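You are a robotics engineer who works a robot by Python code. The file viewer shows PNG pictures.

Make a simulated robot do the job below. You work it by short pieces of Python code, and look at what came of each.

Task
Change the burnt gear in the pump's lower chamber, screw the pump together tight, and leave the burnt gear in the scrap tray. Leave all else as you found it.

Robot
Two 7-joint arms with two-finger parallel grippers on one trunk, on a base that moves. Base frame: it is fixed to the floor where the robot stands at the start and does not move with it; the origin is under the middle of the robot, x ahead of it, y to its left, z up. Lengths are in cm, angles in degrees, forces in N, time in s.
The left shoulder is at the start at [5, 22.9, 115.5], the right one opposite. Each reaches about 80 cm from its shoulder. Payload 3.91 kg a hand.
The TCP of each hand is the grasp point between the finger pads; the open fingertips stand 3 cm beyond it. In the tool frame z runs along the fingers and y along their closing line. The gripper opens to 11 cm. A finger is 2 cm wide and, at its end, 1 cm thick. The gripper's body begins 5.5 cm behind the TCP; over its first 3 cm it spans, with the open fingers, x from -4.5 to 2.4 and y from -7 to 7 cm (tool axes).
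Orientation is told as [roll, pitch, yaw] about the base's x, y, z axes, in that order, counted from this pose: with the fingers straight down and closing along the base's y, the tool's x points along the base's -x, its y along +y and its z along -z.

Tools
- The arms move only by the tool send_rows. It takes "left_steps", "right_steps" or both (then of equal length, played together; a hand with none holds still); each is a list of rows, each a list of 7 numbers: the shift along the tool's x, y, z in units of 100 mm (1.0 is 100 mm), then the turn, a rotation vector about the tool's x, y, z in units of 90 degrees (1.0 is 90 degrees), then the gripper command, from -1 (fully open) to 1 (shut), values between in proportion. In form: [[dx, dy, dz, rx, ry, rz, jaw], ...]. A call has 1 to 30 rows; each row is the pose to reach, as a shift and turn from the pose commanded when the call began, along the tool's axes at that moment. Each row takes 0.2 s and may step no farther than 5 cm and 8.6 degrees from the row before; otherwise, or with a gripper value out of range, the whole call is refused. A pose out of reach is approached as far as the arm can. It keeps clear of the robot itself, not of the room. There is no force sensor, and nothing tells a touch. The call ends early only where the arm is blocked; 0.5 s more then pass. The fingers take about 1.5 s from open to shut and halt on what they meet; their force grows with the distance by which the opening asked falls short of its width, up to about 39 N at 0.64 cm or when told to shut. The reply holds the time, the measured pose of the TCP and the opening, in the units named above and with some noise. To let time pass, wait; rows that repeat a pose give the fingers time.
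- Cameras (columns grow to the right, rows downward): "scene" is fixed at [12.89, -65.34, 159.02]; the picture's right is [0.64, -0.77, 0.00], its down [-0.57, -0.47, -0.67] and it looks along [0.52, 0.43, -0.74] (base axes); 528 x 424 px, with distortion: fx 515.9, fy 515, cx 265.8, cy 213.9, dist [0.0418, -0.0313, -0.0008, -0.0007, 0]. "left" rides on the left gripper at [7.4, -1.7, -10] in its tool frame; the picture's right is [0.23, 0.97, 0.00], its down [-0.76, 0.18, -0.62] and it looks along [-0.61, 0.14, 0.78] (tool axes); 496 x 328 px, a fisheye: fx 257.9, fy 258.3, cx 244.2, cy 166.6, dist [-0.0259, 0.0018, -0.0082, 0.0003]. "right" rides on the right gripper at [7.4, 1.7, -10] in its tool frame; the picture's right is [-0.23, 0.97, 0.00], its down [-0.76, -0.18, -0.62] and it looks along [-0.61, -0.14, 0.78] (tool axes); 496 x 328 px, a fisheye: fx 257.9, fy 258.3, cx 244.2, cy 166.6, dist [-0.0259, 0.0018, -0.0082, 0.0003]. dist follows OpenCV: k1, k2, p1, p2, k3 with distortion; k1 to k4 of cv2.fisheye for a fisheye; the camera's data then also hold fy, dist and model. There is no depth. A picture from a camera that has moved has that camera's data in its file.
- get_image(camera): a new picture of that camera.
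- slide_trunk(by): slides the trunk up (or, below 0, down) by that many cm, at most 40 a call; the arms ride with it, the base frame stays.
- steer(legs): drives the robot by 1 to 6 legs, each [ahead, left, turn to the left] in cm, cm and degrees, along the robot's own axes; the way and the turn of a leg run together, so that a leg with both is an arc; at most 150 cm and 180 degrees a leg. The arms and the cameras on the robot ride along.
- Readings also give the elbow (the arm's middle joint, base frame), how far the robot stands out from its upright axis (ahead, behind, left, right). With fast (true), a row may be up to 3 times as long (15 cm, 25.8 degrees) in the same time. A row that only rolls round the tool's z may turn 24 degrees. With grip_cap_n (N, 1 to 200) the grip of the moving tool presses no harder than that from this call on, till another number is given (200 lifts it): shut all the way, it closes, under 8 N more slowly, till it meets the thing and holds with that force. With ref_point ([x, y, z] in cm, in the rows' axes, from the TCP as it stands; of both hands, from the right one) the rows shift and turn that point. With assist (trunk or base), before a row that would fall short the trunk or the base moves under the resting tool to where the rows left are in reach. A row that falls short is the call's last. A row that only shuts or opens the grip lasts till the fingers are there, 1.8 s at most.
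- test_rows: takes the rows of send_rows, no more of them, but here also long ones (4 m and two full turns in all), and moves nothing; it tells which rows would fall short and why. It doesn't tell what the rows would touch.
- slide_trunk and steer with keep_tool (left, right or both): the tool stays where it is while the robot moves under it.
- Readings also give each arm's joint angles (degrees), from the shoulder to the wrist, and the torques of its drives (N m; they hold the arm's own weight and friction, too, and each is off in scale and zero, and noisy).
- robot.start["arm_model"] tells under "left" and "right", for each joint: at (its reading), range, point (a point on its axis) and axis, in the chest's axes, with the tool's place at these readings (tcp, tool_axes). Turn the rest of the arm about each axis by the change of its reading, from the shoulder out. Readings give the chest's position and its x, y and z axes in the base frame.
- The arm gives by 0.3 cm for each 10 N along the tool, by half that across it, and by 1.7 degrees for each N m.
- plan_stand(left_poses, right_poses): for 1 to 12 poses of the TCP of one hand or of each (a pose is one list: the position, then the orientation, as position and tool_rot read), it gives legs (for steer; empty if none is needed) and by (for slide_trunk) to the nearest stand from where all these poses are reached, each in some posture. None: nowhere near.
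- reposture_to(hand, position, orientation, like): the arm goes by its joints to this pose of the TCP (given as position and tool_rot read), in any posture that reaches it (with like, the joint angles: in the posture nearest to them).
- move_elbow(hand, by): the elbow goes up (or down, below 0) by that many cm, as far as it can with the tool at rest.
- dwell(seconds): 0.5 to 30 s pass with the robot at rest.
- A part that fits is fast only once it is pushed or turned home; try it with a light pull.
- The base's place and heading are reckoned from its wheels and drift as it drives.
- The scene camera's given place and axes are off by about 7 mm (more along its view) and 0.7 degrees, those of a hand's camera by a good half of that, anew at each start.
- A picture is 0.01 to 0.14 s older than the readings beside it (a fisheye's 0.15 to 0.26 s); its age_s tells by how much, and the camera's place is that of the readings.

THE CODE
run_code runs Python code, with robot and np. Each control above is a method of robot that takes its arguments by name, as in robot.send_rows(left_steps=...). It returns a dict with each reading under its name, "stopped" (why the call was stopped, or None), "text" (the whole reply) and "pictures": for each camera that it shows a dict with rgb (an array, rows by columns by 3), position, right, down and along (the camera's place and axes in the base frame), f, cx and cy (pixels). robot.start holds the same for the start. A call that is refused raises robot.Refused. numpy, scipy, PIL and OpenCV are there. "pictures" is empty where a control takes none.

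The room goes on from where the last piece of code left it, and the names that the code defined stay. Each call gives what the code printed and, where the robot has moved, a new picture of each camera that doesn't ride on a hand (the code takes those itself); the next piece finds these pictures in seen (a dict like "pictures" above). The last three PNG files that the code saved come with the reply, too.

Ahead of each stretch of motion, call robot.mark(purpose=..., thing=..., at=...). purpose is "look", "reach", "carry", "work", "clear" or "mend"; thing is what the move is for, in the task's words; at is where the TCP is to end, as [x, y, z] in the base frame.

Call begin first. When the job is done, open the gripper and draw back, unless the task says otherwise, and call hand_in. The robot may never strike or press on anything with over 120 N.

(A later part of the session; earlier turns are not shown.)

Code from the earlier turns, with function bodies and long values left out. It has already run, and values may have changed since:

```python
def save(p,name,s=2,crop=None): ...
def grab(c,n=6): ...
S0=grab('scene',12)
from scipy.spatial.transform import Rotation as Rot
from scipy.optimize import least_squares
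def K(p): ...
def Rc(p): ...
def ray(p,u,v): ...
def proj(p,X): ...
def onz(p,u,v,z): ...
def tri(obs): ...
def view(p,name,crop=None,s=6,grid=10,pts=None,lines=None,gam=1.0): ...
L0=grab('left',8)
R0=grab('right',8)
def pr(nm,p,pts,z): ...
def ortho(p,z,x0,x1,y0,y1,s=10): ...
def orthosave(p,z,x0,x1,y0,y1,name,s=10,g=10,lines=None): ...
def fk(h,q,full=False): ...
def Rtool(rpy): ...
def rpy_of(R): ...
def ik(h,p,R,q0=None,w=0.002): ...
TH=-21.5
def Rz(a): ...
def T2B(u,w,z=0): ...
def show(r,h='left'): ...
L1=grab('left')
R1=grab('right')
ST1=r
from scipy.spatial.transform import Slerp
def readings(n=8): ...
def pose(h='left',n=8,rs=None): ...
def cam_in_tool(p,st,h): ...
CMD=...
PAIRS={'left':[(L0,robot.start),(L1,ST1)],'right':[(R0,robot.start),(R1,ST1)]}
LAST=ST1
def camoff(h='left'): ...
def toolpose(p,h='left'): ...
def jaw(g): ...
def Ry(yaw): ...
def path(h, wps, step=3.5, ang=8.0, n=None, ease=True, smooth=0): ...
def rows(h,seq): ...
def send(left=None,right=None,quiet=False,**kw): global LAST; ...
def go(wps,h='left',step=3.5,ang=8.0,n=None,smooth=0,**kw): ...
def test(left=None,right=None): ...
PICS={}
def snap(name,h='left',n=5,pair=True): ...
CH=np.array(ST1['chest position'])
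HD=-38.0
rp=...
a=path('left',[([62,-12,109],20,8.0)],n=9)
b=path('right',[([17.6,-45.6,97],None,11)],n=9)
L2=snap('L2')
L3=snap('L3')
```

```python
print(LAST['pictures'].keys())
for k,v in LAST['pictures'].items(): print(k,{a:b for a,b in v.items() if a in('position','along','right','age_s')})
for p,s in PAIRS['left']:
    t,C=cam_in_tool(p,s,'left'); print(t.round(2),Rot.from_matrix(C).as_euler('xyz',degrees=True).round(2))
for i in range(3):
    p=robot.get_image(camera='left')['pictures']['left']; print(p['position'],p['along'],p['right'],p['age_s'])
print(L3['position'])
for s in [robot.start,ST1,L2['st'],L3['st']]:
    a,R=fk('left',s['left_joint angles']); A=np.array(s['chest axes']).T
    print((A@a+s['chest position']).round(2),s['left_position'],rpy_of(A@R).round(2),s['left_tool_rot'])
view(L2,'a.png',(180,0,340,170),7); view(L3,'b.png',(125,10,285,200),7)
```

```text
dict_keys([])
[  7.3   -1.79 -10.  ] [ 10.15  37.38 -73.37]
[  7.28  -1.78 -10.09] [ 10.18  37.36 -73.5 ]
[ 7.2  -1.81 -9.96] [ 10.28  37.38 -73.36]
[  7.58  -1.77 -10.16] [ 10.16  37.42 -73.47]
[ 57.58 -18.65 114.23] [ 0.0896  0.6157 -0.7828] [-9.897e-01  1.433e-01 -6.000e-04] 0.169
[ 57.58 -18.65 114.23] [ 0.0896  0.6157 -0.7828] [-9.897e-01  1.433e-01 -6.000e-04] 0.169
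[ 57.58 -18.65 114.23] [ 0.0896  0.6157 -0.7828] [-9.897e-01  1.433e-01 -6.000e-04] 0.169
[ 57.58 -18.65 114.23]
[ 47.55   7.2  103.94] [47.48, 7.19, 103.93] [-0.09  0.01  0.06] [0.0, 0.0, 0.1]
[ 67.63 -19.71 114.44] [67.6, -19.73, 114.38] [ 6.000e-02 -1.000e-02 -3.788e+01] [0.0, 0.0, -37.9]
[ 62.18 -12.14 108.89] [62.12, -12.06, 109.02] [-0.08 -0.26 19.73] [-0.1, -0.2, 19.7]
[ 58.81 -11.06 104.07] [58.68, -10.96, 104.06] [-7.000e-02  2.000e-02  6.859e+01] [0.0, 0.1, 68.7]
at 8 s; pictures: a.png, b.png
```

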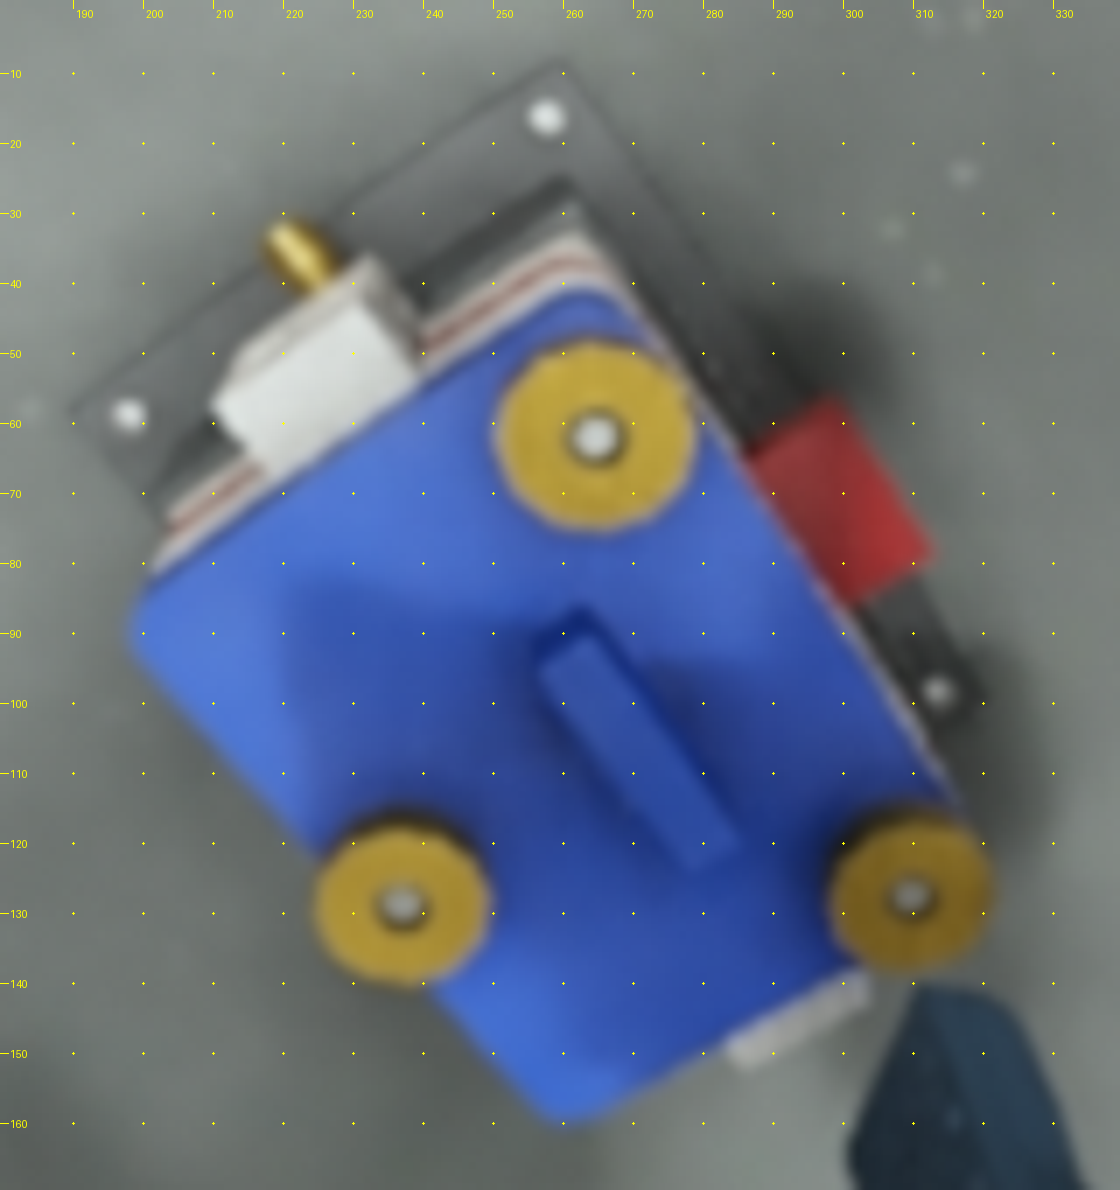

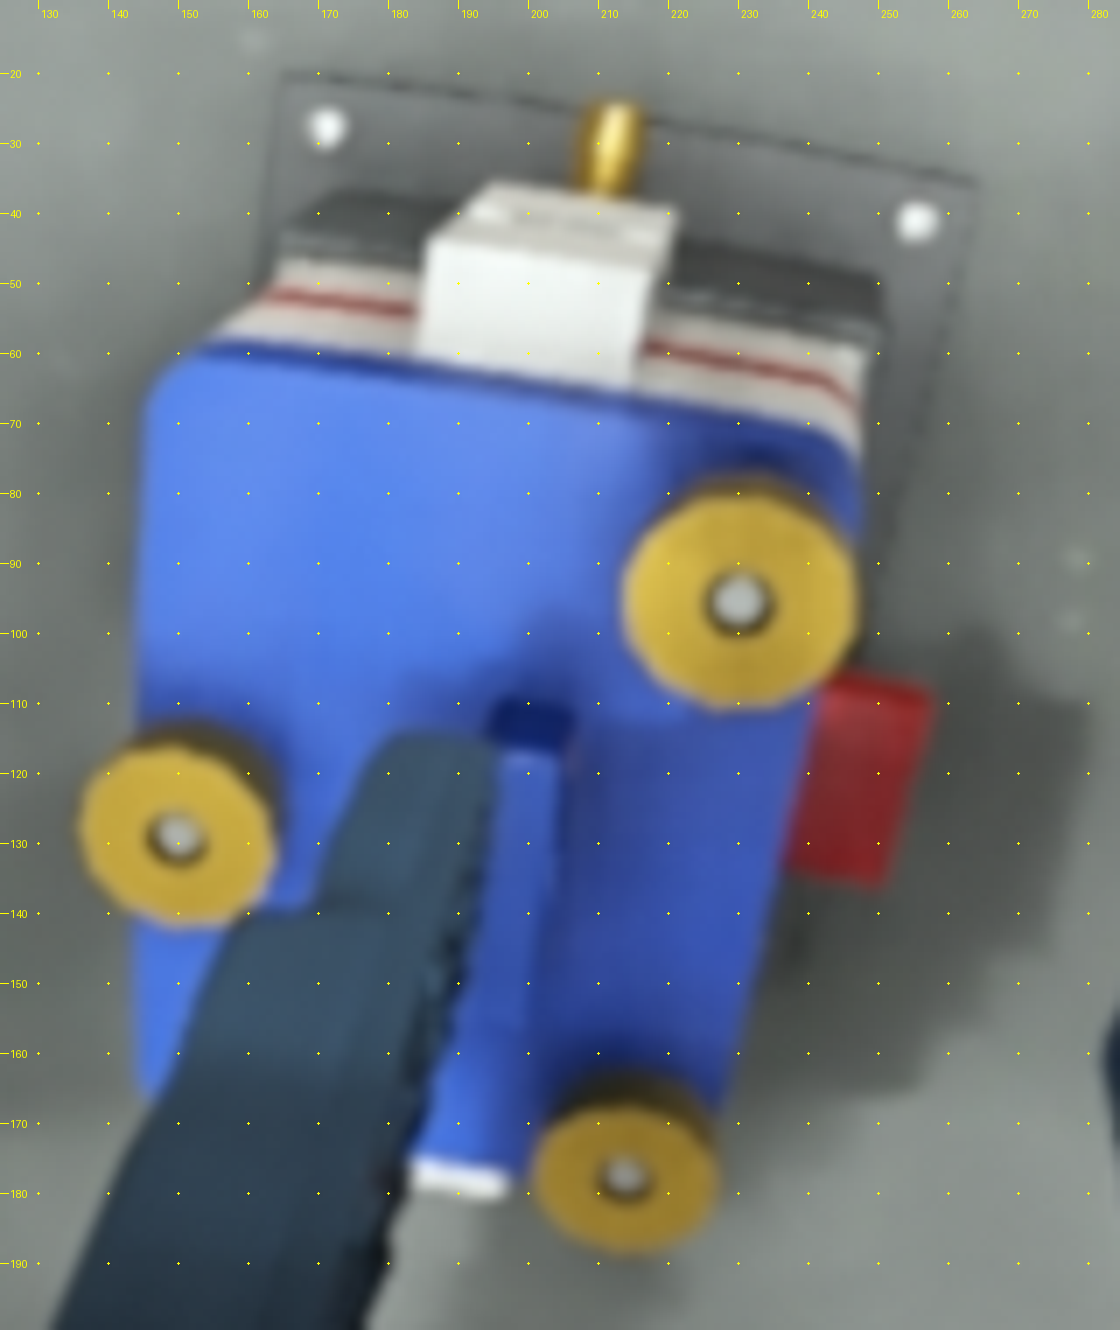

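```python
def blob(p,u,v,r=4,dark=False,ch='min'):
    im=p['rgb'].astype(float); g=im.min(2) if ch=='min' else im.mean(2)
    if dark: g=255-g
    yy,xx=np.mgrid[:g.shape[0],:g.shape[1]]
    for i in range(5):
        m=(xx-u)**2+(yy-v)**2<=r*r; vals=g[m]; th=(vals.max()+np.percentile(vals,15))/2
        w=np.clip(vals-th,0,None); u=(xx[m]*w).sum()/w.sum(); v=(yy[m]*w).sum()/w.sum()
    return round(u,2),round(v,2)
T0=np.array([7.35,-1.75,-10.03]); C0=camoff('left')[1]
def bestpose(p):
    s=p['st']; A=np.array(s['chest axes']).T
    a,Rf=fk('left',s['left_joint angles']); pf=A@a+s['chest position']; Rf=A@Rf
    Rcam=Rc(p).T@C0; pc=p['position']-Rcam@T0
    pos=.55*np.array(s['left_position'])+.25*pf+.2*pc
    R=Rot.from_matrix([Rtool(s['left_tool_rot']),Rf,Rcam]).mean([1,.7,1]).as_matrix()
    return pos,R
L1['st']=ST1; L0['st']=robot.start; PICS['L0']=L0
HE=np.zeros(6)
def camfrom(pos,R,he=None,base=None):
    he=HE if he is None else he
    C=Rot.from_rotvec(np.radians(he[3:])).as_matrix()@C0; M=C@R.T
    q=dict(base or L0); q.update(position=pos+R@(T0+he[:3]),right=M[0],down=M[1],along=M[2]); return q
view(L1,'a.png',(240,0,440,180),6)
view(L0,'b.png',(120,90,360,190),6,gam=.6)
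view(L3,'c.png',(160,95,330,185),8,gam=.6)
```

```text
at 8 s; pictures: a.png, b.png, c.png
```

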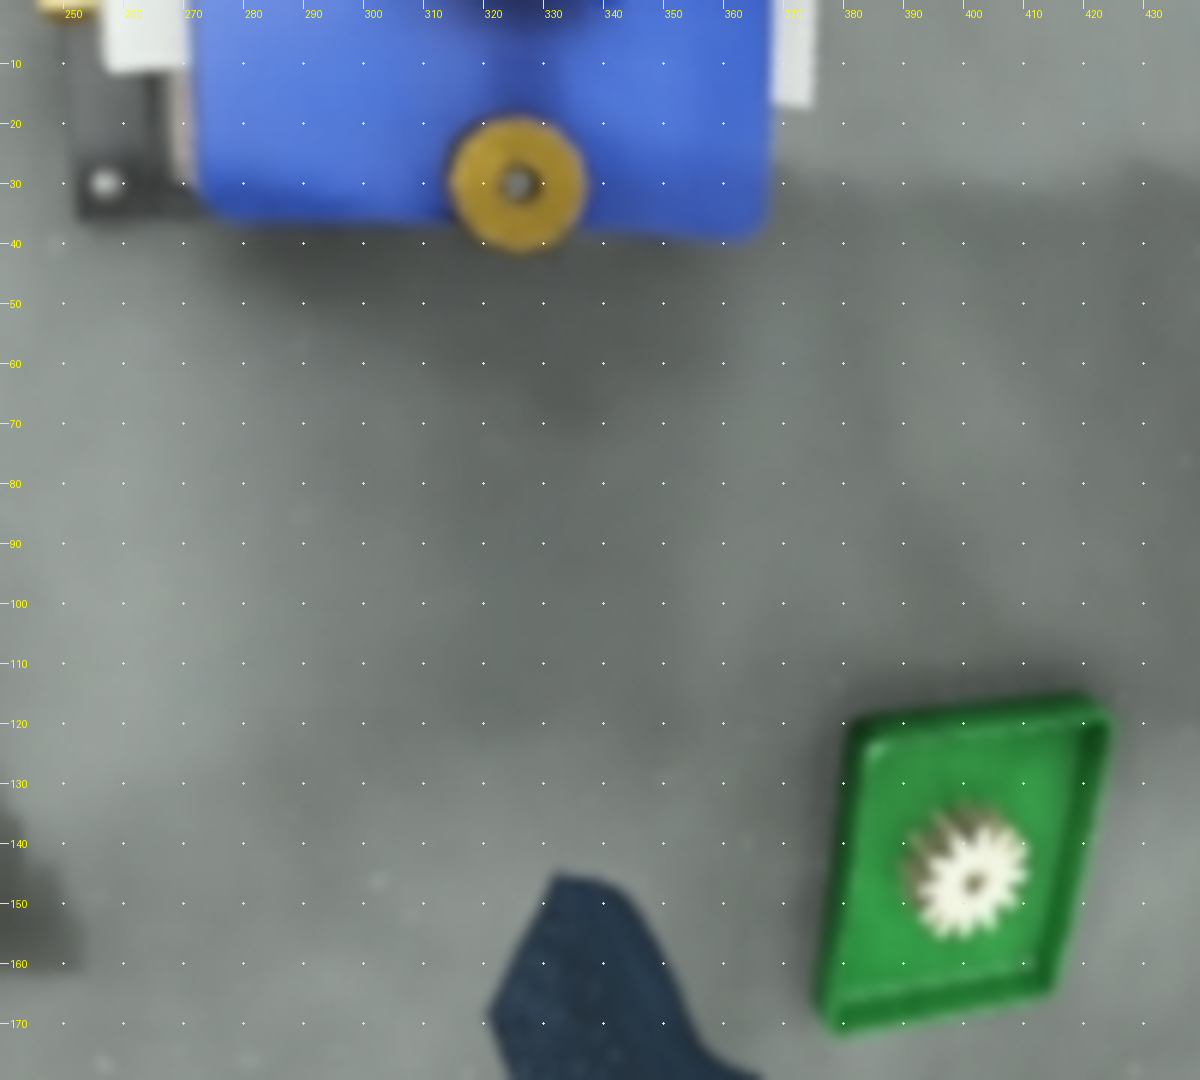

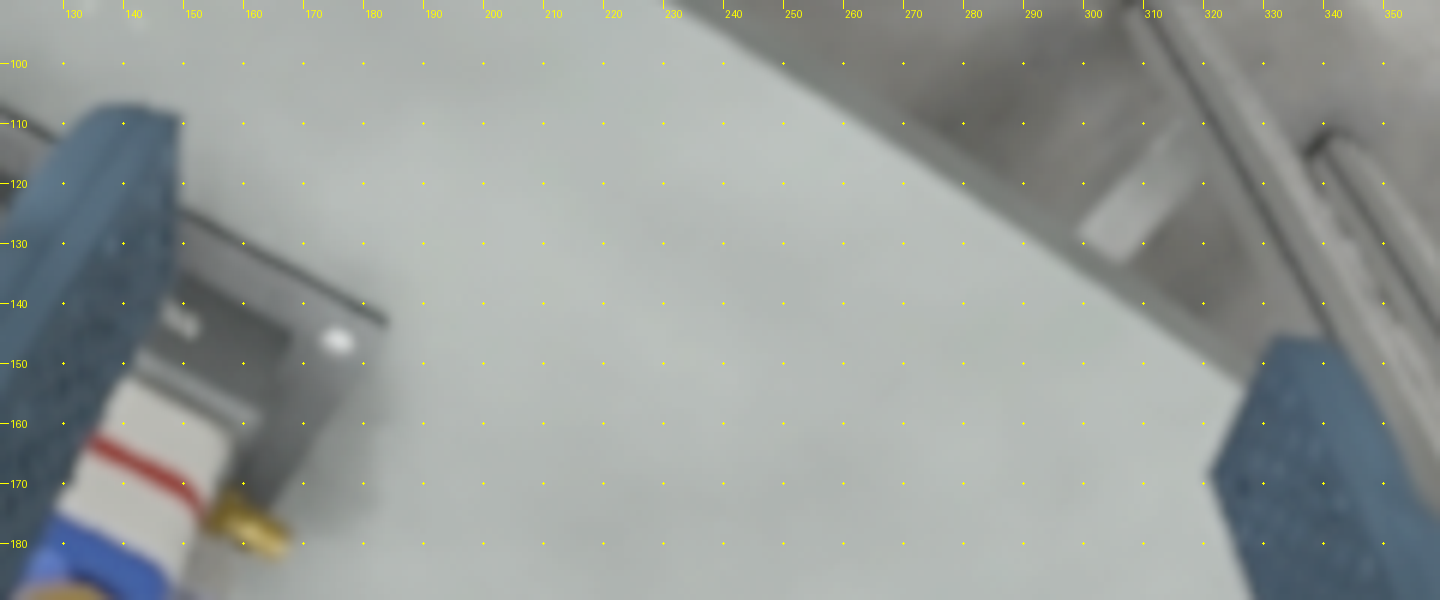

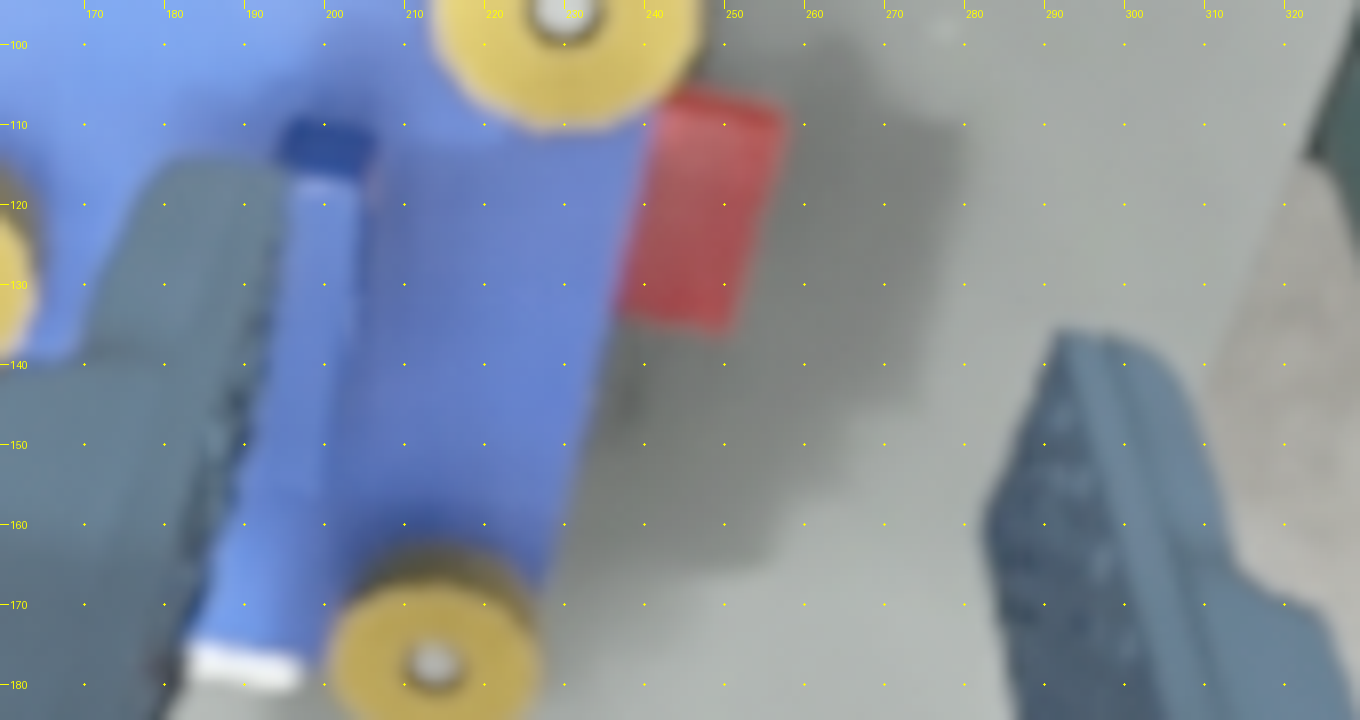

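```python
OBS=[] # (pic, point, u, v, sigma)
def addobs(pic,name,u,v,r=4,sig=.35,dark=False,refine=True):
    if refine: u,v=blob(PICS[pic],u,v,r,dark)
    OBS.append((pic,name,u,v,sig))
PICS['S0']=S0
for pic,name,u,v,r in [('L1','F',325.7,30,3),('L1','s3',256.8,30,4),
 ('L2','R',264.6,62,4),('L2','F',237,128.7,3.5),('L2','L',309.7,127.5,3.5),('L2','s1',257.5,16.2,4),('L2','s3',198,58.7,4),('L2','s2',313.5,98.2,4),
 ('L3','R',230.2,95.3,4.5),('L3','F',150,128.7,3.5),('L3','L',213.8,177.4,3.3),('L3','s1',255.5,41.2,4.5),('L3','s3',171.2,27.7,4.5),
 ('S0','s1',199.3,220,3),('S0','s2',170.4,172.2,3),('S0','s3',247,201.7,3),('S0','R',197.1,164.2,2),('S0','L',177.9,135.6,2),('S0','F',220,138.7,2)]:
    addobs(pic,name,u,v,r)
addobs('L1','G',402,146.6,refine=False,sig=.5); addobs('L3','G',57,185.8,r=2.5,dark=True,sig=.5); addobs('S0','G',272.8,86.4,refine=False,sig=.5)
for o in OBS: print(o)
TIPS=[(11,1,-1,149.5,108.5),(11,1,1,332,145),(11,-1,1,320.7,168.3),(8,1,-1,174.5,112.3),(8,1,1,310.7,140),(8,-1,1,300.2,164),(5.47,1,-1,195.5,115),(5.47,1,1,291.7,135.3),(5.47,-1,1,282,160)]
PT=dict(F=[66.6,-9.1,95.5],R=[58.6,-10.9,95.5],L=[62,-2.3,95.5],s1=[55,-13.5,85],s2=[60.8,.5,85],s3=[64.6,-17.3,85],G=[97,2.5,87])
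SC=np.zeros(6); DP={}
def scam(sc=None,base=None):
    sc=SC if sc is None else sc
    M=Rot.from_rotvec(np.radians(sc[3:])).as_matrix()@Rc(S0); q=dict(base or S0); q.update(position=S0['position']+sc[:3],right=M[0],down=M[1],along=M[2]); return q
def BA(verbose=True):
    global HE,SC,TIPP
    pn=[k for k in PT if any(o[1]==k for o in OBS)]; cn=sorted({o[0] for o in OBS if o[0][0]!='S'}); bp={c:bestpose(PICS[c]) for c in cn}
    def unpack(x):
        return x[:6],x[6:12],x[12:15],dict(zip(pn,x[15:15+3*len(pn)].reshape(-1,3))),dict(zip(cn,x[15+3*len(pn):].reshape(-1,6)))
    byc={}
    for o in OBS: byc.setdefault(o[0],[]).append(o)
    def f(x,rep=False):
        he,sc,tp,pt,dp=unpack(x); res=[he[:3]/.35,he[3:]/.4,sc[:3]/1.2,sc[3:]/1.2,(tp-[1,3,0])/[.1,.06,.05]]
        for c,os in byc.items():
            if c[0]=='S': cam=scam(sc)
            else:
                cam=camfrom(bp[c][0]+dp[c][:3],Rot.from_rotvec(np.radians(dp[c][3:])).as_matrix()@bp[c][1],he); res+=[dp[c][:3]/.05,dp[c][3:]/.06]
            e=proj(cam,[pt[o[1]] for o in os])-[o[2:4] for o in os]; res.append((e/np.array([o[4] for o in os])[:,None]).ravel())
            if rep: print(c,{o[1]:a.round(1).tolist() for o,a in zip(os,e)},dp[c].round(2) if c in dp else '')
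        cam=camfrom(np.zeros(3),np.eye(3),he)
        e=proj(cam,[[sx*tp[0],sy*(g/2+tp[2]),tp[1]] for g,sx,sy,u,v in TIPS])-[t[3:] for t in TIPS]; res.append(e.ravel()/.8)
        if rep: print('tips',e.round(1).tolist())
        return np.concatenate(res)
    x0=np.r_[HE,SC,[1,3,0],np.ravel([PT[k] for k in pn]),np.ravel([DP.get(c,np.zeros(6)) for c in cn])]
    s=least_squares(f,x0,loss='soft_l1',f_scale=2); HE,SC,TIPP,pt,dp=unpack(s.x); PT.update(pt); DP.update(dp)
    sd=unpack(np.sqrt(np.diag(np.linalg.inv(s.jac.T@s.jac))))
    if verbose: f(s.x,True)
    print('cost',s.cost,'HE',HE.round(2),sd[0].round(2),'SC',SC.round(2),'tip',TIPP.round(2))
    for k in pn: print(k,PT[k].round(2),sd[3][k].round(2))
def cam(name):
    p=PICS[name]
    if name[0]=='S': return scam(base=p)
    a,R=bestpose(p); d=DP.get(name,np.zeros(6))
    return camfrom(a+d[:3],Rot.from_rotvec(np.radians(d[3:])).as_matrix()@R,base=p)
BA()
```

```text
('L1', 'F', np.float64(325.79), np.float64(30.12), 0.35)
('L1', 's3', np.float64(256.94), np.float64(29.99), 0.35)
('L2', 'R', np.float64(264.62), np.float64(61.97), 0.35)
('L2', 'F', np.float64(237.02), np.float64(128.69), 0.35)
('L2', 'L', np.float64(309.63), np.float64(127.46), 0.35)
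('L2', 's1', np.float64(257.58), np.float64(16.18), 0.35)
('L2', 's3', np.float64(198.02), np.float64(58.77), 0.35)
('L2', 's2', np.float64(313.43), np.float64(98.17), 0.35)
('L3', 'R', np.float64(230.07), np.float64(95.31), 0.35)
('L3', 'F', np.float64(149.99), np.float64(128.85), 0.35)
('L3', 'L', np.float64(213.74), np.float64(177.42), 0.35)
('L3', 's1', np.float64(255.45), np.float64(41.03), 0.35)
('L3', 's3', np.float64(171.29), np.float64(27.63), 0.35)
('S0', 's1', np.float64(199.45), np.float64(220.14), 0.35)
('S0', 's2', np.float64(170.54), np.float64(172.4), 0.35)
('S0', 's3', np.float64(247.04), np.float64(201.9), 0.35)
('S0', 'R', np.float64(197.2), np.float64(164.52), 0.35)
('S0', 'L', np.float64(177.94), np.float64(136.02), 0.35)
('S0', 'F', np.float64(219.98), np.float64(139.07), 0.35)
('L1', 'G', 402, 146.6, 0.5)
('L3', 'G', np.float64(56.54), np.float64(186.06), 0.5)
('S0', 'G', 272.8, 86.4, 0.5)
L1 {'F': [-0.3, 0.2], 's3': [0.0, 0.0], 'G': [0.4, -0.1]} [ 0.01 -0.03 -0.   -0.01 -0.01  0.01]
L2 {'R': [-0.1, -0.2], 'F': [0.5, 0.1], 'L': [0.2, -0.3], 's1': [-0.2, -0.0], 's3': [0.0, 0.2], 's2': [0.1, -0.0]} [-0.09  0.04 -0.01  0.01  0.02  0.04]
L3 {'R': [-0.1, 0.2], 'F': [-0.0, -0.1], 'L': [-0.3, 0.0], 's1': [0.1, 0.2], 's3': [0.0, -0.2], 'G': [-0.4, -0.3]} [ 0.06 -0.01  0.02 -0.   -0.   -0.05]
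S0 {'s1': [0.1, 0.1], 's2': [0.1, 0.0], 's3': [-0.1, 0.0], 'R': [-0.0, 0.1], 'L': [0.1, -0.1], 'F': [0.0, -0.1], 'G': [-0.2, 0.1]} 
tips [[-0.0, -0.3], [0.3, -0.2], [0.0, -0.3], [-0.1, -0.0], [0.2, -0.3], [-0.1, -0.1], [0.6, 1.1], [-0.2, -0.1], [-0.4, 0.3]]
cost 13.798495289071507 HE [ 0.59  0.02  0.25  0.03 -0.26 -0.1 ] [0.09 0.07 0.1  0.18 0.25 0.17] SC [ 1.84 -0.29 -0.52  0.45  0.27  0.89] tip [0.95 2.99 0.07]
F [67.75 -9.02 93.88] [0.12 0.12 0.29]
R [ 59.77 -10.93  93.88] [0.06 0.11 0.3 ]
L [63.02 -2.34 93.9 ] [0.11 0.22 0.32]
s1 [ 56.85 -13.07  82.49] [0.08 0.1  0.43]
s2 [62.26  1.12 82.57] [0.14 0.29 0.5 ]
s3 [ 66.56 -16.74  82.48] [0.12 0.08 0.46]
G [99.51  4.33 83.4 ] [0.96 0.65 0.9 ]
at 8 s; pictures: none, as the robot has not moved
```

```python
def setframe():
    global PC,PH
    PC=(PT['s2']+PT['s3'])/2; PC[2]=0
    a=PT['s2']-PT['s1']; b=PT['s3']-PT['s1']; c=PT['L']-PT['R']
    PH=np.average([np.degrees(np.arctan2(a[1],a[0]))-90,np.degrees(np.arctan2(b[1],b[0])),np.degrees(np.arctan2(c[1],c[0]))-90],weights=[2,1,1])
    print(PC.round(2),round(PH,2))
setframe()
def P2B(u,w,z): return PC+Rz(PH)@np.array([u,w,z],float)
def B2P(X): return Rz(-PH)@(np.array(X)-PC)
def trip(*obs):
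    X,e=tri([(cam(n),u,v) for n,u,v in obs]); return B2P(X).round(2),e
def onzp(n,u,v,z): return B2P(onz(cam(n),u,v,z)).round(2)
for k in PT: print(k,B2P(PT[k]).round(2))
print('rib top corner -w,-u',trip(('L2',263.5,90.3),('L3',204.5,117.3),('S0',200.2,152.7)))
print('rib top corner -w,+u',trip(('L2',256.5,95.3),('S0',205,151)))
print('rib top corner +w,-u',trip(('L2',285,120),('S0',191.8,140.5)))
print('rib base -w,-u',trip(('L2',262.5,86),('L3',206.5,110.5),('S0',201,158.5)))
print('tab top corner',trip(('L2',230.5,42.7),('L3',217.5,48),('S0',215.3,181.5)),trip(('L2',209.5,57.5),('L3',185.8,43.5),('S0',227.7,177.5)))
print('lower tab bottom',trip(('L2',232,36),('L3',221.5,39.5),('S0',216.5,198.7)))
print('red tab top',trip(('L2',298,57),('L3',257.7,110),('S0',177.5,177.7)),trip(('L2',313,78),('L3',250.7,136),('S0',170.8,167.2)))
print('nut dia',onzp('L3',213.3,95,94),onzp('L3',247,96,94))
print('nut top centre', trip(('L2',264.5,62),('L3',230.2,95.6),('S0',197,164.2)))
def circ(c,r,n=36): return np.array([np.array(c)+[r*np.cos(a),r*np.sin(a),0] for a in np.linspace(0,2*np.pi,n+1)])
def rect(u0,u1,w0,w1,z): return np.array([P2B(u0,w0,z),P2B(u1,w0,z),P2B(u1,w1,z),P2B(u0,w1,z),P2B(u0,w0,z)])
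def dense(L,n=8): return np.concatenate([np.linspace(L[i],L[i+1],n) for i in range(len(L)-1)])
```

```text
[64.41 -7.81  0.  ] -20.78
F [3.550e+00 5.000e-02 9.388e+01]
R [-3.23 -4.57 93.88]
L [-3.24  4.62 93.9 ]
s1 [-5.21 -7.6  82.49]
s2 [-5.18  7.59 82.57]
s3 [ 5.18 -7.59 82.48]
G [28.51 23.8  83.4 ]
rib top corner -w,-u (array([-1.48, -2.2 , 94.19]), [[0.2, -0.2], [0.3, 0.5], [0.4, 0.0]])
rib top corner -w,+u (array([-0.55, -2.15, 94.2 ]), [[0.1, -0.0], [0.0, -0.0]])
rib top corner +w,-u (array([-1.36,  2.26, 93.77]), [[0.2, -0.0], [0.1, -0.0]])
rib base -w,-u (array([-1.44, -2.12, 92.68]), [[0.4, -0.4], [-0.1, 0.4], [0.3, -0.0]])
tab top corner (array([-1.33, -7.82, 91.47]), [[-0.4, -0.1], [-0.3, 0.2], [-0.3, 0.1]]) (array([ 1.42, -7.78, 91.28]), [[0.6, -0.0], [1.0, 0.0], [0.7, -0.2]])
lower tab bottom (array([-1.33, -7.79, 86.85]), [[0.1, -0.2], [-0.2, 0.1], [0.0, -0.0]])
red tab top (array([-6.47, -1.76, 89.62]), [[0.6, -0.4], [-0.5, 0.0], [0.2, -0.0]]) (array([-6.55,  1.48, 89.69]), [[-0.0, -0.0], [0.1, 0.2], [0.1, 0.1]])
nut dia [-1.86 -4.38 94.  ] [-4.61 -4.86 94.  ]
nut top centre (array([-3.24, -4.59, 94.01]), [[0.1, -0.1], [-0.0, 0.2], [0.1, 0.0]])
at 8 s; pictures: none, as the robot has not moved
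```

```python
tc=camfrom(np.zeros(3),np.eye(3))
def ontoolx(u,v,x):
    d=ray(tc,u,v); return (tc['position']+d*(x-tc['position'][0])/d[0]).round(2)
for uv in [(291.7,135.3),(299,136.3),(305,140),(309,148),(313.5,165),(319,169),(324.5,171),(330,186)]: print(uv,ontoolx(*uv,0.95)-[0,2.735,0])
for uv in [(195.5,115),(188,113.7),(181,114),(177,120),(169,139),(160,140)]: print(uv,ontoolx(*uv,0.95)+[0,2.735,0])
def model():
    Ls=[rect(-4.4,4.4,-6.1,6.1,z) for z in (92.5,91.45,89.6,89.1,86.9)]+[rect(-1.47,-.55,-2.2,2.2,94.2)]
    Ls=[dense(L) for L in Ls]
    for k in 'RLF': Ls+=[circ([*PT[k][:2],94.05],1.4),circ([*PT[k][:2],93.05],1.4)]
    return Ls
view(cam('L3'),'a.png',(125,10,285,200),7,lines=model(),grid=0)
view(cam('S0'),'b.png',(160,115,260,230),11,lines=model(),grid=0)
```

```text
(291.7, 135.3) [0.95  0.085 2.99 ]
(299, 136.3) [0.95  0.575 3.07 ]
(305, 140) [0.95  0.905 2.79 ]
(309, 148) [0.95  0.985 1.98 ]
(313.5, 165) [0.95  0.895 0.4  ]
(319, 169) [0.95  1.145 0.15 ]
(324.5, 171) [0.95  1.455 0.07 ]
(330, 186) [ 0.95   1.455 -1.07 ]
(195.5, 115) [ 0.95  -0.125  3.1  ]
(188, 113.7) [ 0.95  -0.565  3.1  ]
(181, 114) [ 0.95  -0.935  2.92 ]
(177, 120) [ 0.95  -1.005  2.19 ]
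(169, 139) [ 0.95  -0.985  0.3  ]
(160, 140) [ 0.95  -1.385  0.09 ]
at 8 s; pictures: a.png, b.png
```

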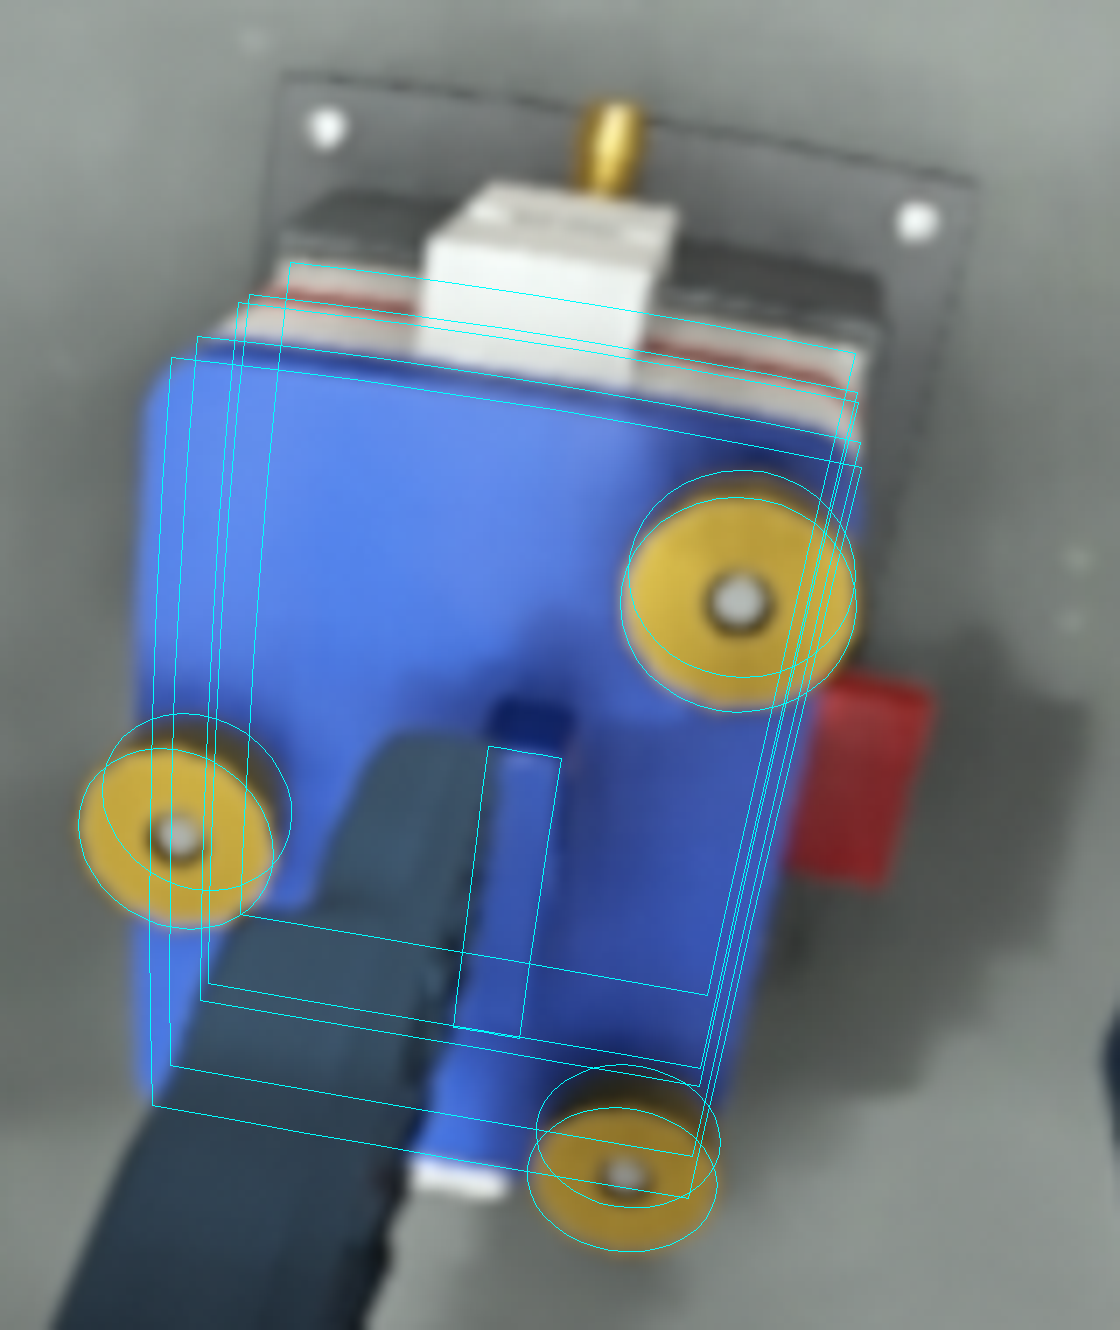

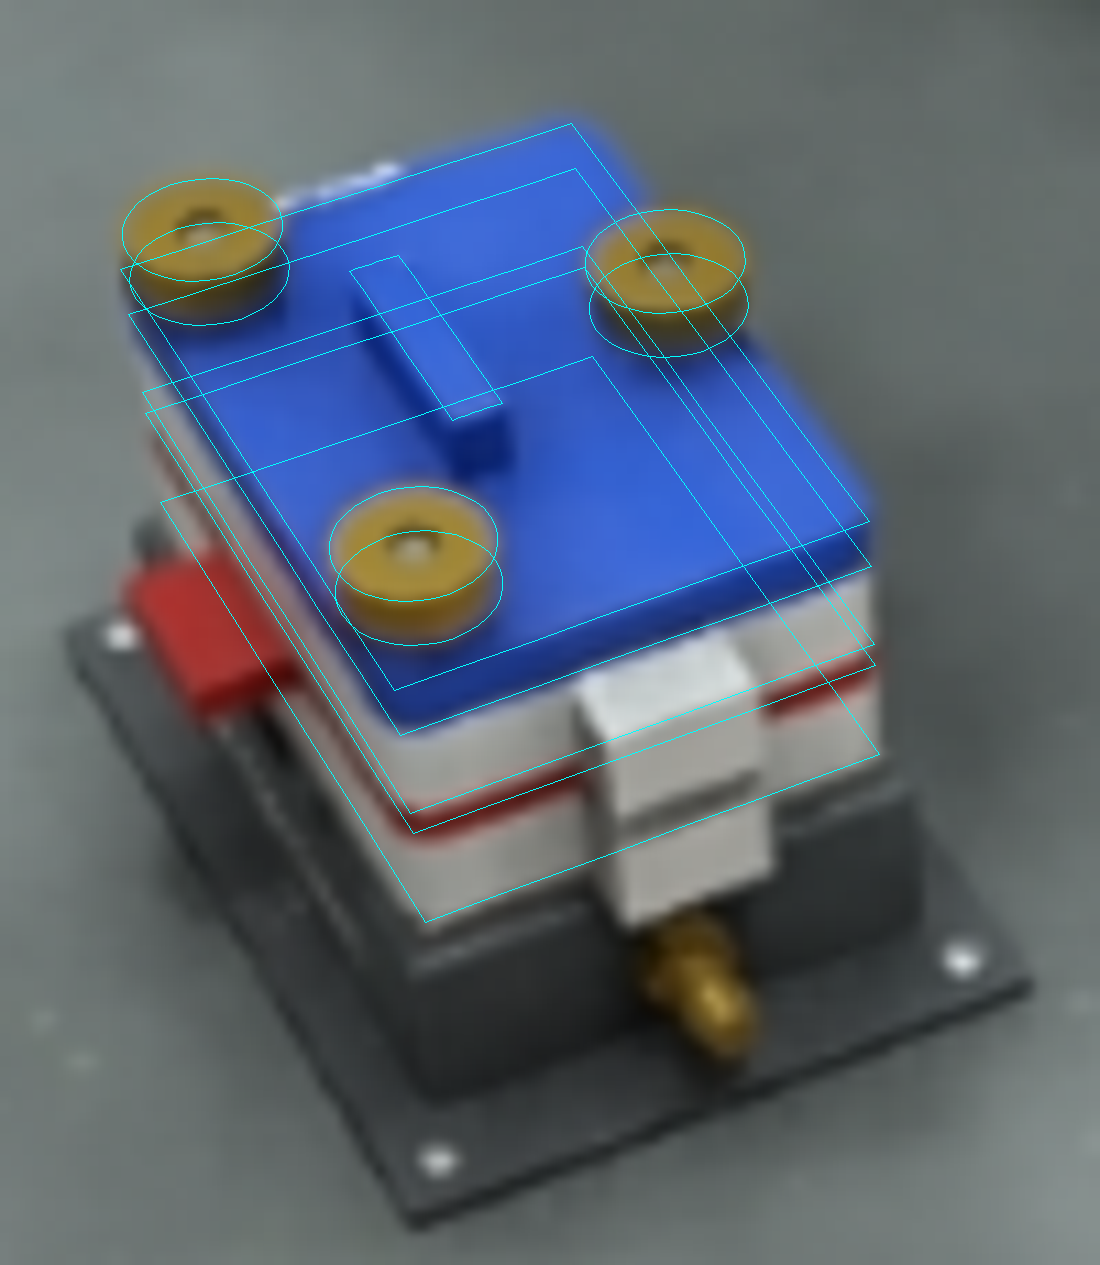

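```python
def rollrows(h,y0,y1,pos,g,st=23.5,dz=0):
    n=int(np.ceil(abs(y1-y0)/st)); return [[np.array(pos,float)+[0,0,dz*(i+1)/n],Ry(y0+(y1-y0)*(i+1)/n),g] for i in range(n)]
for k in 'RLF':
    c=np.r_[PT[k][:2],96.2]
    seq=[[c,Ry(68.5),4]]+[[c,Ry(y),4] for y in (30,-10,-50,-80,-100,-110,-120)]
    print(k); test(seq)
    seq=[[c,Ry(68.5),4]]+[[c,Ry(y),4] for y in (100,140,180,200,210,220,230)]
    test(seq)
```

```text
R
every row is in reach
every row is in reach
L
every row is in reach
every row is in reach
F
left hand would fall short: row 7 (row 7: joint 7 at its end (1 is at the shoulder); short by 0.1 cm and 9.0 degrees; another posture of the arm reaches the last pose; with assist the robot looks for a place from which the rows are in reach)
every row is in reach
at 8 s; pictures: scene
```

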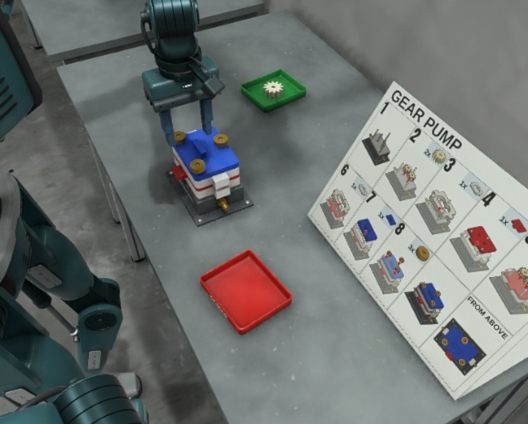

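```python
def rows(h,seq):
    p0,R0,_=CMD[h]; out=[]; prev=np.zeros(3)
    for p,R,g in seq:
        v=Rot.from_matrix(R0.T@R).as_rotvec(); n=np.linalg.norm(v)
        if n>1e-6:
            v=min([v,v-2*np.pi*v/n,v+2*np.pi*v/n],key=lambda a:np.linalg.norm(a-prev))
        prev=v
        out.append(list(map(float,np.r_[R0.T@(p-p0)/10,v/(np.pi/2),jaw(g)])))
    return out
robot.mark(purpose='reach',thing='first thumb nut',at=[59.8,-10.9,96.2])
c=np.r_[PT['R'][:2],99.5]; p0=CMD['left'][0]
seq=[[p0+(c-p0)*(i+1)/8,Ry(68.5-168.5*(i+1)/8),5.5-1.3*(i+1)/8] for i in range(8)]
try:
    send(seq)
except robot.Refused as e:
    print(e)
    seq=path('left',[(c,52.5,5)],n=2)+rollrows('left',52.5,-100,c,4.2); send(seq)
L4=snap('L4')
view(cam('L4'),'a.png',(120,20,380,240),5,lines=model())
```

```text
row 1 steps farther than a row can; nothing moved
None t 10.4 [59.81, -11.0, 99.55] [0.0, -0.2, -100.2] gap 4.2 q [83.3, 34.4, -98.0, 118.7, -100.7, 82.2, -156.8] tq [8.55, -0.41, 3.82, 2.95, 0.07, 0.14, 0.25] chest 126.3
L4 tool [ 59.94 -11.07  99.58] [   0.13   -0.23 -100.2 ] cmd [ 59.77 -10.93  99.5 ] [   0.    0. -100.]
at 10 s; pictures: scene, a.png
```

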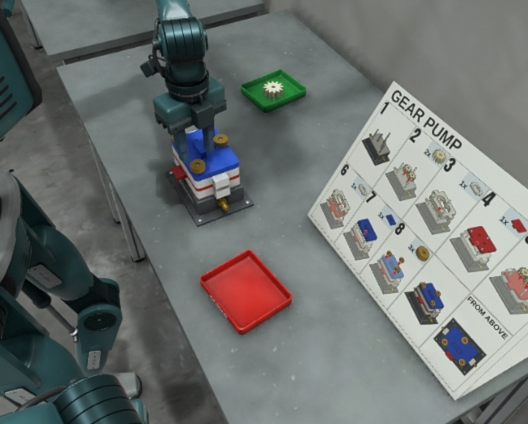

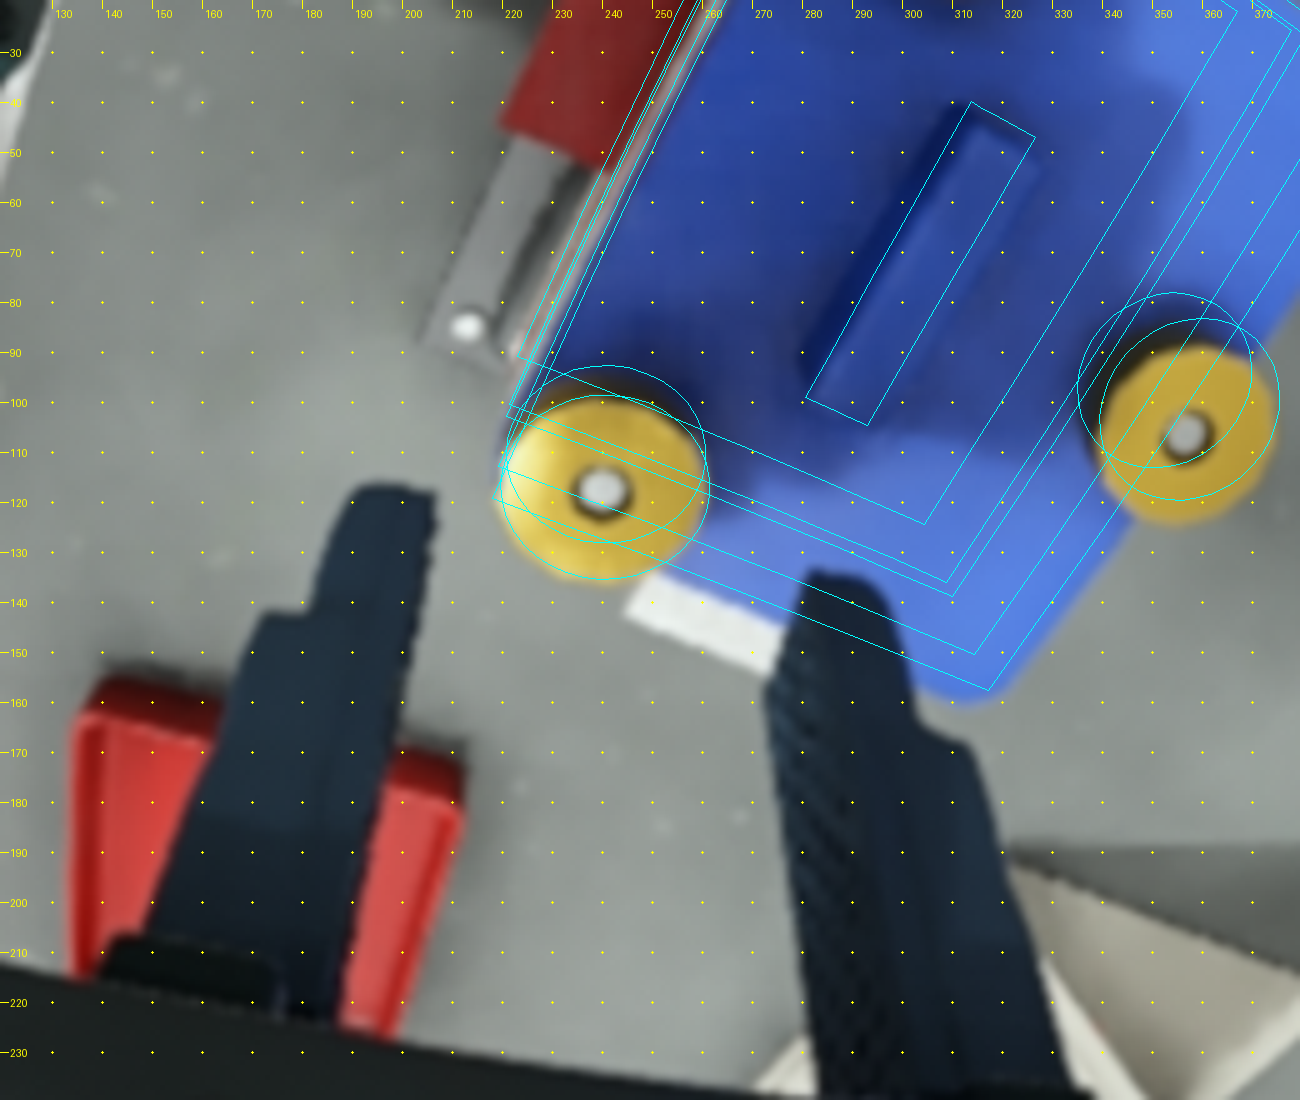

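```python
view(cam('L4'),'b.png',s=3,grid=20,pts=[PT[k] for k in PT])
addobs('L4','R',240,117.5,5.5); addobs('L4','F',356.7,106.5,5); addobs('L4','s1',213,85,4)
TIPS+=[(4.2,1,-1,206.5,117.5),(4.2,1,1,281.5,133.3),(4.2,-1,1,272.3,157.5)]
BA(); setframe()
for k in PT: print(k,B2P(PT[k]).round(2))
```

```text
L1 {'F': [-0.7, 0.0], 's3': [0.2, -0.0], 'G': [0.4, -0.0]} [-0.02 -0.04 -0.02 -0.01  0.    0.02]
L2 {'R': [0.1, -0.1], 'F': [-0.0, 0.1], 'L': [0.3, -0.3], 's1': [-0.0, -0.1], 's3': [-0.0, 0.1], 's2': [0.1, -0.0]} [-0.08  0.03  0.    0.01  0.02  0.02]
L3 {'R': [0.0, 0.1], 'F': [-0.3, 0.1], 'L': [-0.2, 0.1], 's1': [0.2, 0.3], 's3': [-0.0, -0.3], 'G': [-0.5, -0.3]} [ 0.07  0.01  0.07  0.   -0.01 -0.05]
S0 {'s1': [-0.0, 0.2], 's2': [0.1, 0.0], 's3': [-0.2, 0.0], 'R': [0.0, 0.2], 'L': [0.2, -0.0], 'F': [-0.0, -0.7], 'G': [-0.3, 0.1]} 
L4 {'R': [0.1, 0.1], 'F': [-0.3, -0.2], 's1': [0.3, 0.2]} [ 0.02 -0.   -0.05 -0.01 -0.01  0.02]
tips [[-0.1, -0.6], [0.2, -0.0], [-0.0, -0.5], [-0.2, -0.2], [0.2, -0.2], [-0.1, -0.3], [0.5, 0.9], [-0.1, 0.1], [-0.3, 0.0], [0.5, 0.4], [-0.0, -0.2], [-0.1, 0.7]]
cost 21.02619310600702 HE [ 0.6  -0.04  0.23  0.09 -0.47  0.01] [0.08 0.05 0.09 0.16 0.19 0.16] SC [ 2.11 -0.34 -0.27  0.54  0.4   1.01] tip [0.94 2.99 0.09]
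F [67.54 -9.17 94.39] [0.06 0.05 0.11]
R [ 59.75 -10.93  94.04] [0.04 0.04 0.11]
L [62.94 -2.41 94.12] [0.09 0.15 0.22]
s1 [ 56.83 -13.04  82.62] [0.05 0.05 0.18]
s2 [62.19  1.12 82.74] [0.12 0.19 0.34]
s3 [ 66.54 -16.7   82.66] [0.08 0.06 0.24]
G [99.5   4.53 83.41] [0.74 0.51 0.68]
[64.37 -7.79  0.  ] -20.66
F [ 3.46 -0.17 94.39]
R [-3.21 -4.57 94.04]
L [-3.23  4.54 94.12]
s1 [-5.2  -7.57 82.62]
s2 [-5.18  7.57 82.74]
s3 [ 5.18 -7.57 82.66]
G [28.53 23.93 83.41]
at 10 s; pictures: b.png
```

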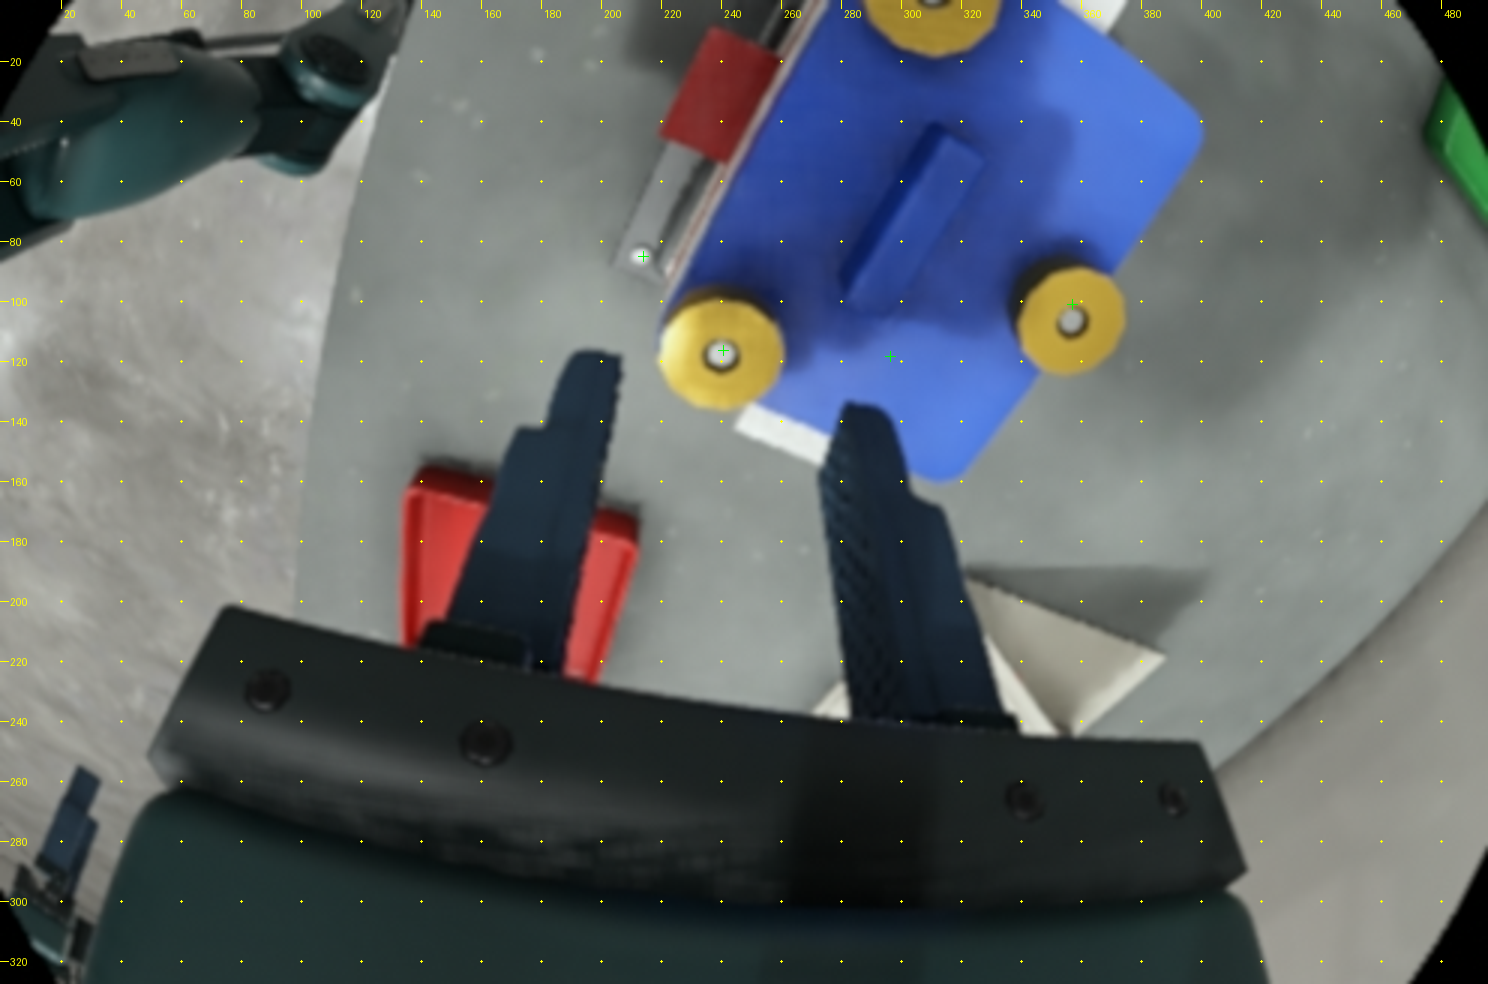

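```python
c=np.r_[PT['R'][:2]+[-0.02,0.03],96.25]
go([(c,None,3.8)],step=1.7,quiet=True)
send([[c,Ry(-100),0]]); L5=snap('L5')
view(cam('L5'),'a.png',(160,70,340,220),6)
```

```text
None t 12.2 [59.59, -10.91, 96.24] [-0.1, -0.1, -100.0] gap 2.63 q [79.8, 33.6, -100.5, 116.7, -105.0, 79.5, -156.9] tq [8.44, 0.43, 4.29, 3.19, -0.1, 0.15, 0.24] chest 126.3
L5 tool [ 59.82 -11.01  96.23] [-4.0000e-02 -9.0000e-02 -1.0003e+02] cmd [ 59.73 -10.9   96.25] [   0.    0. -100.]
at 12 s; pictures: scene, a.png
```

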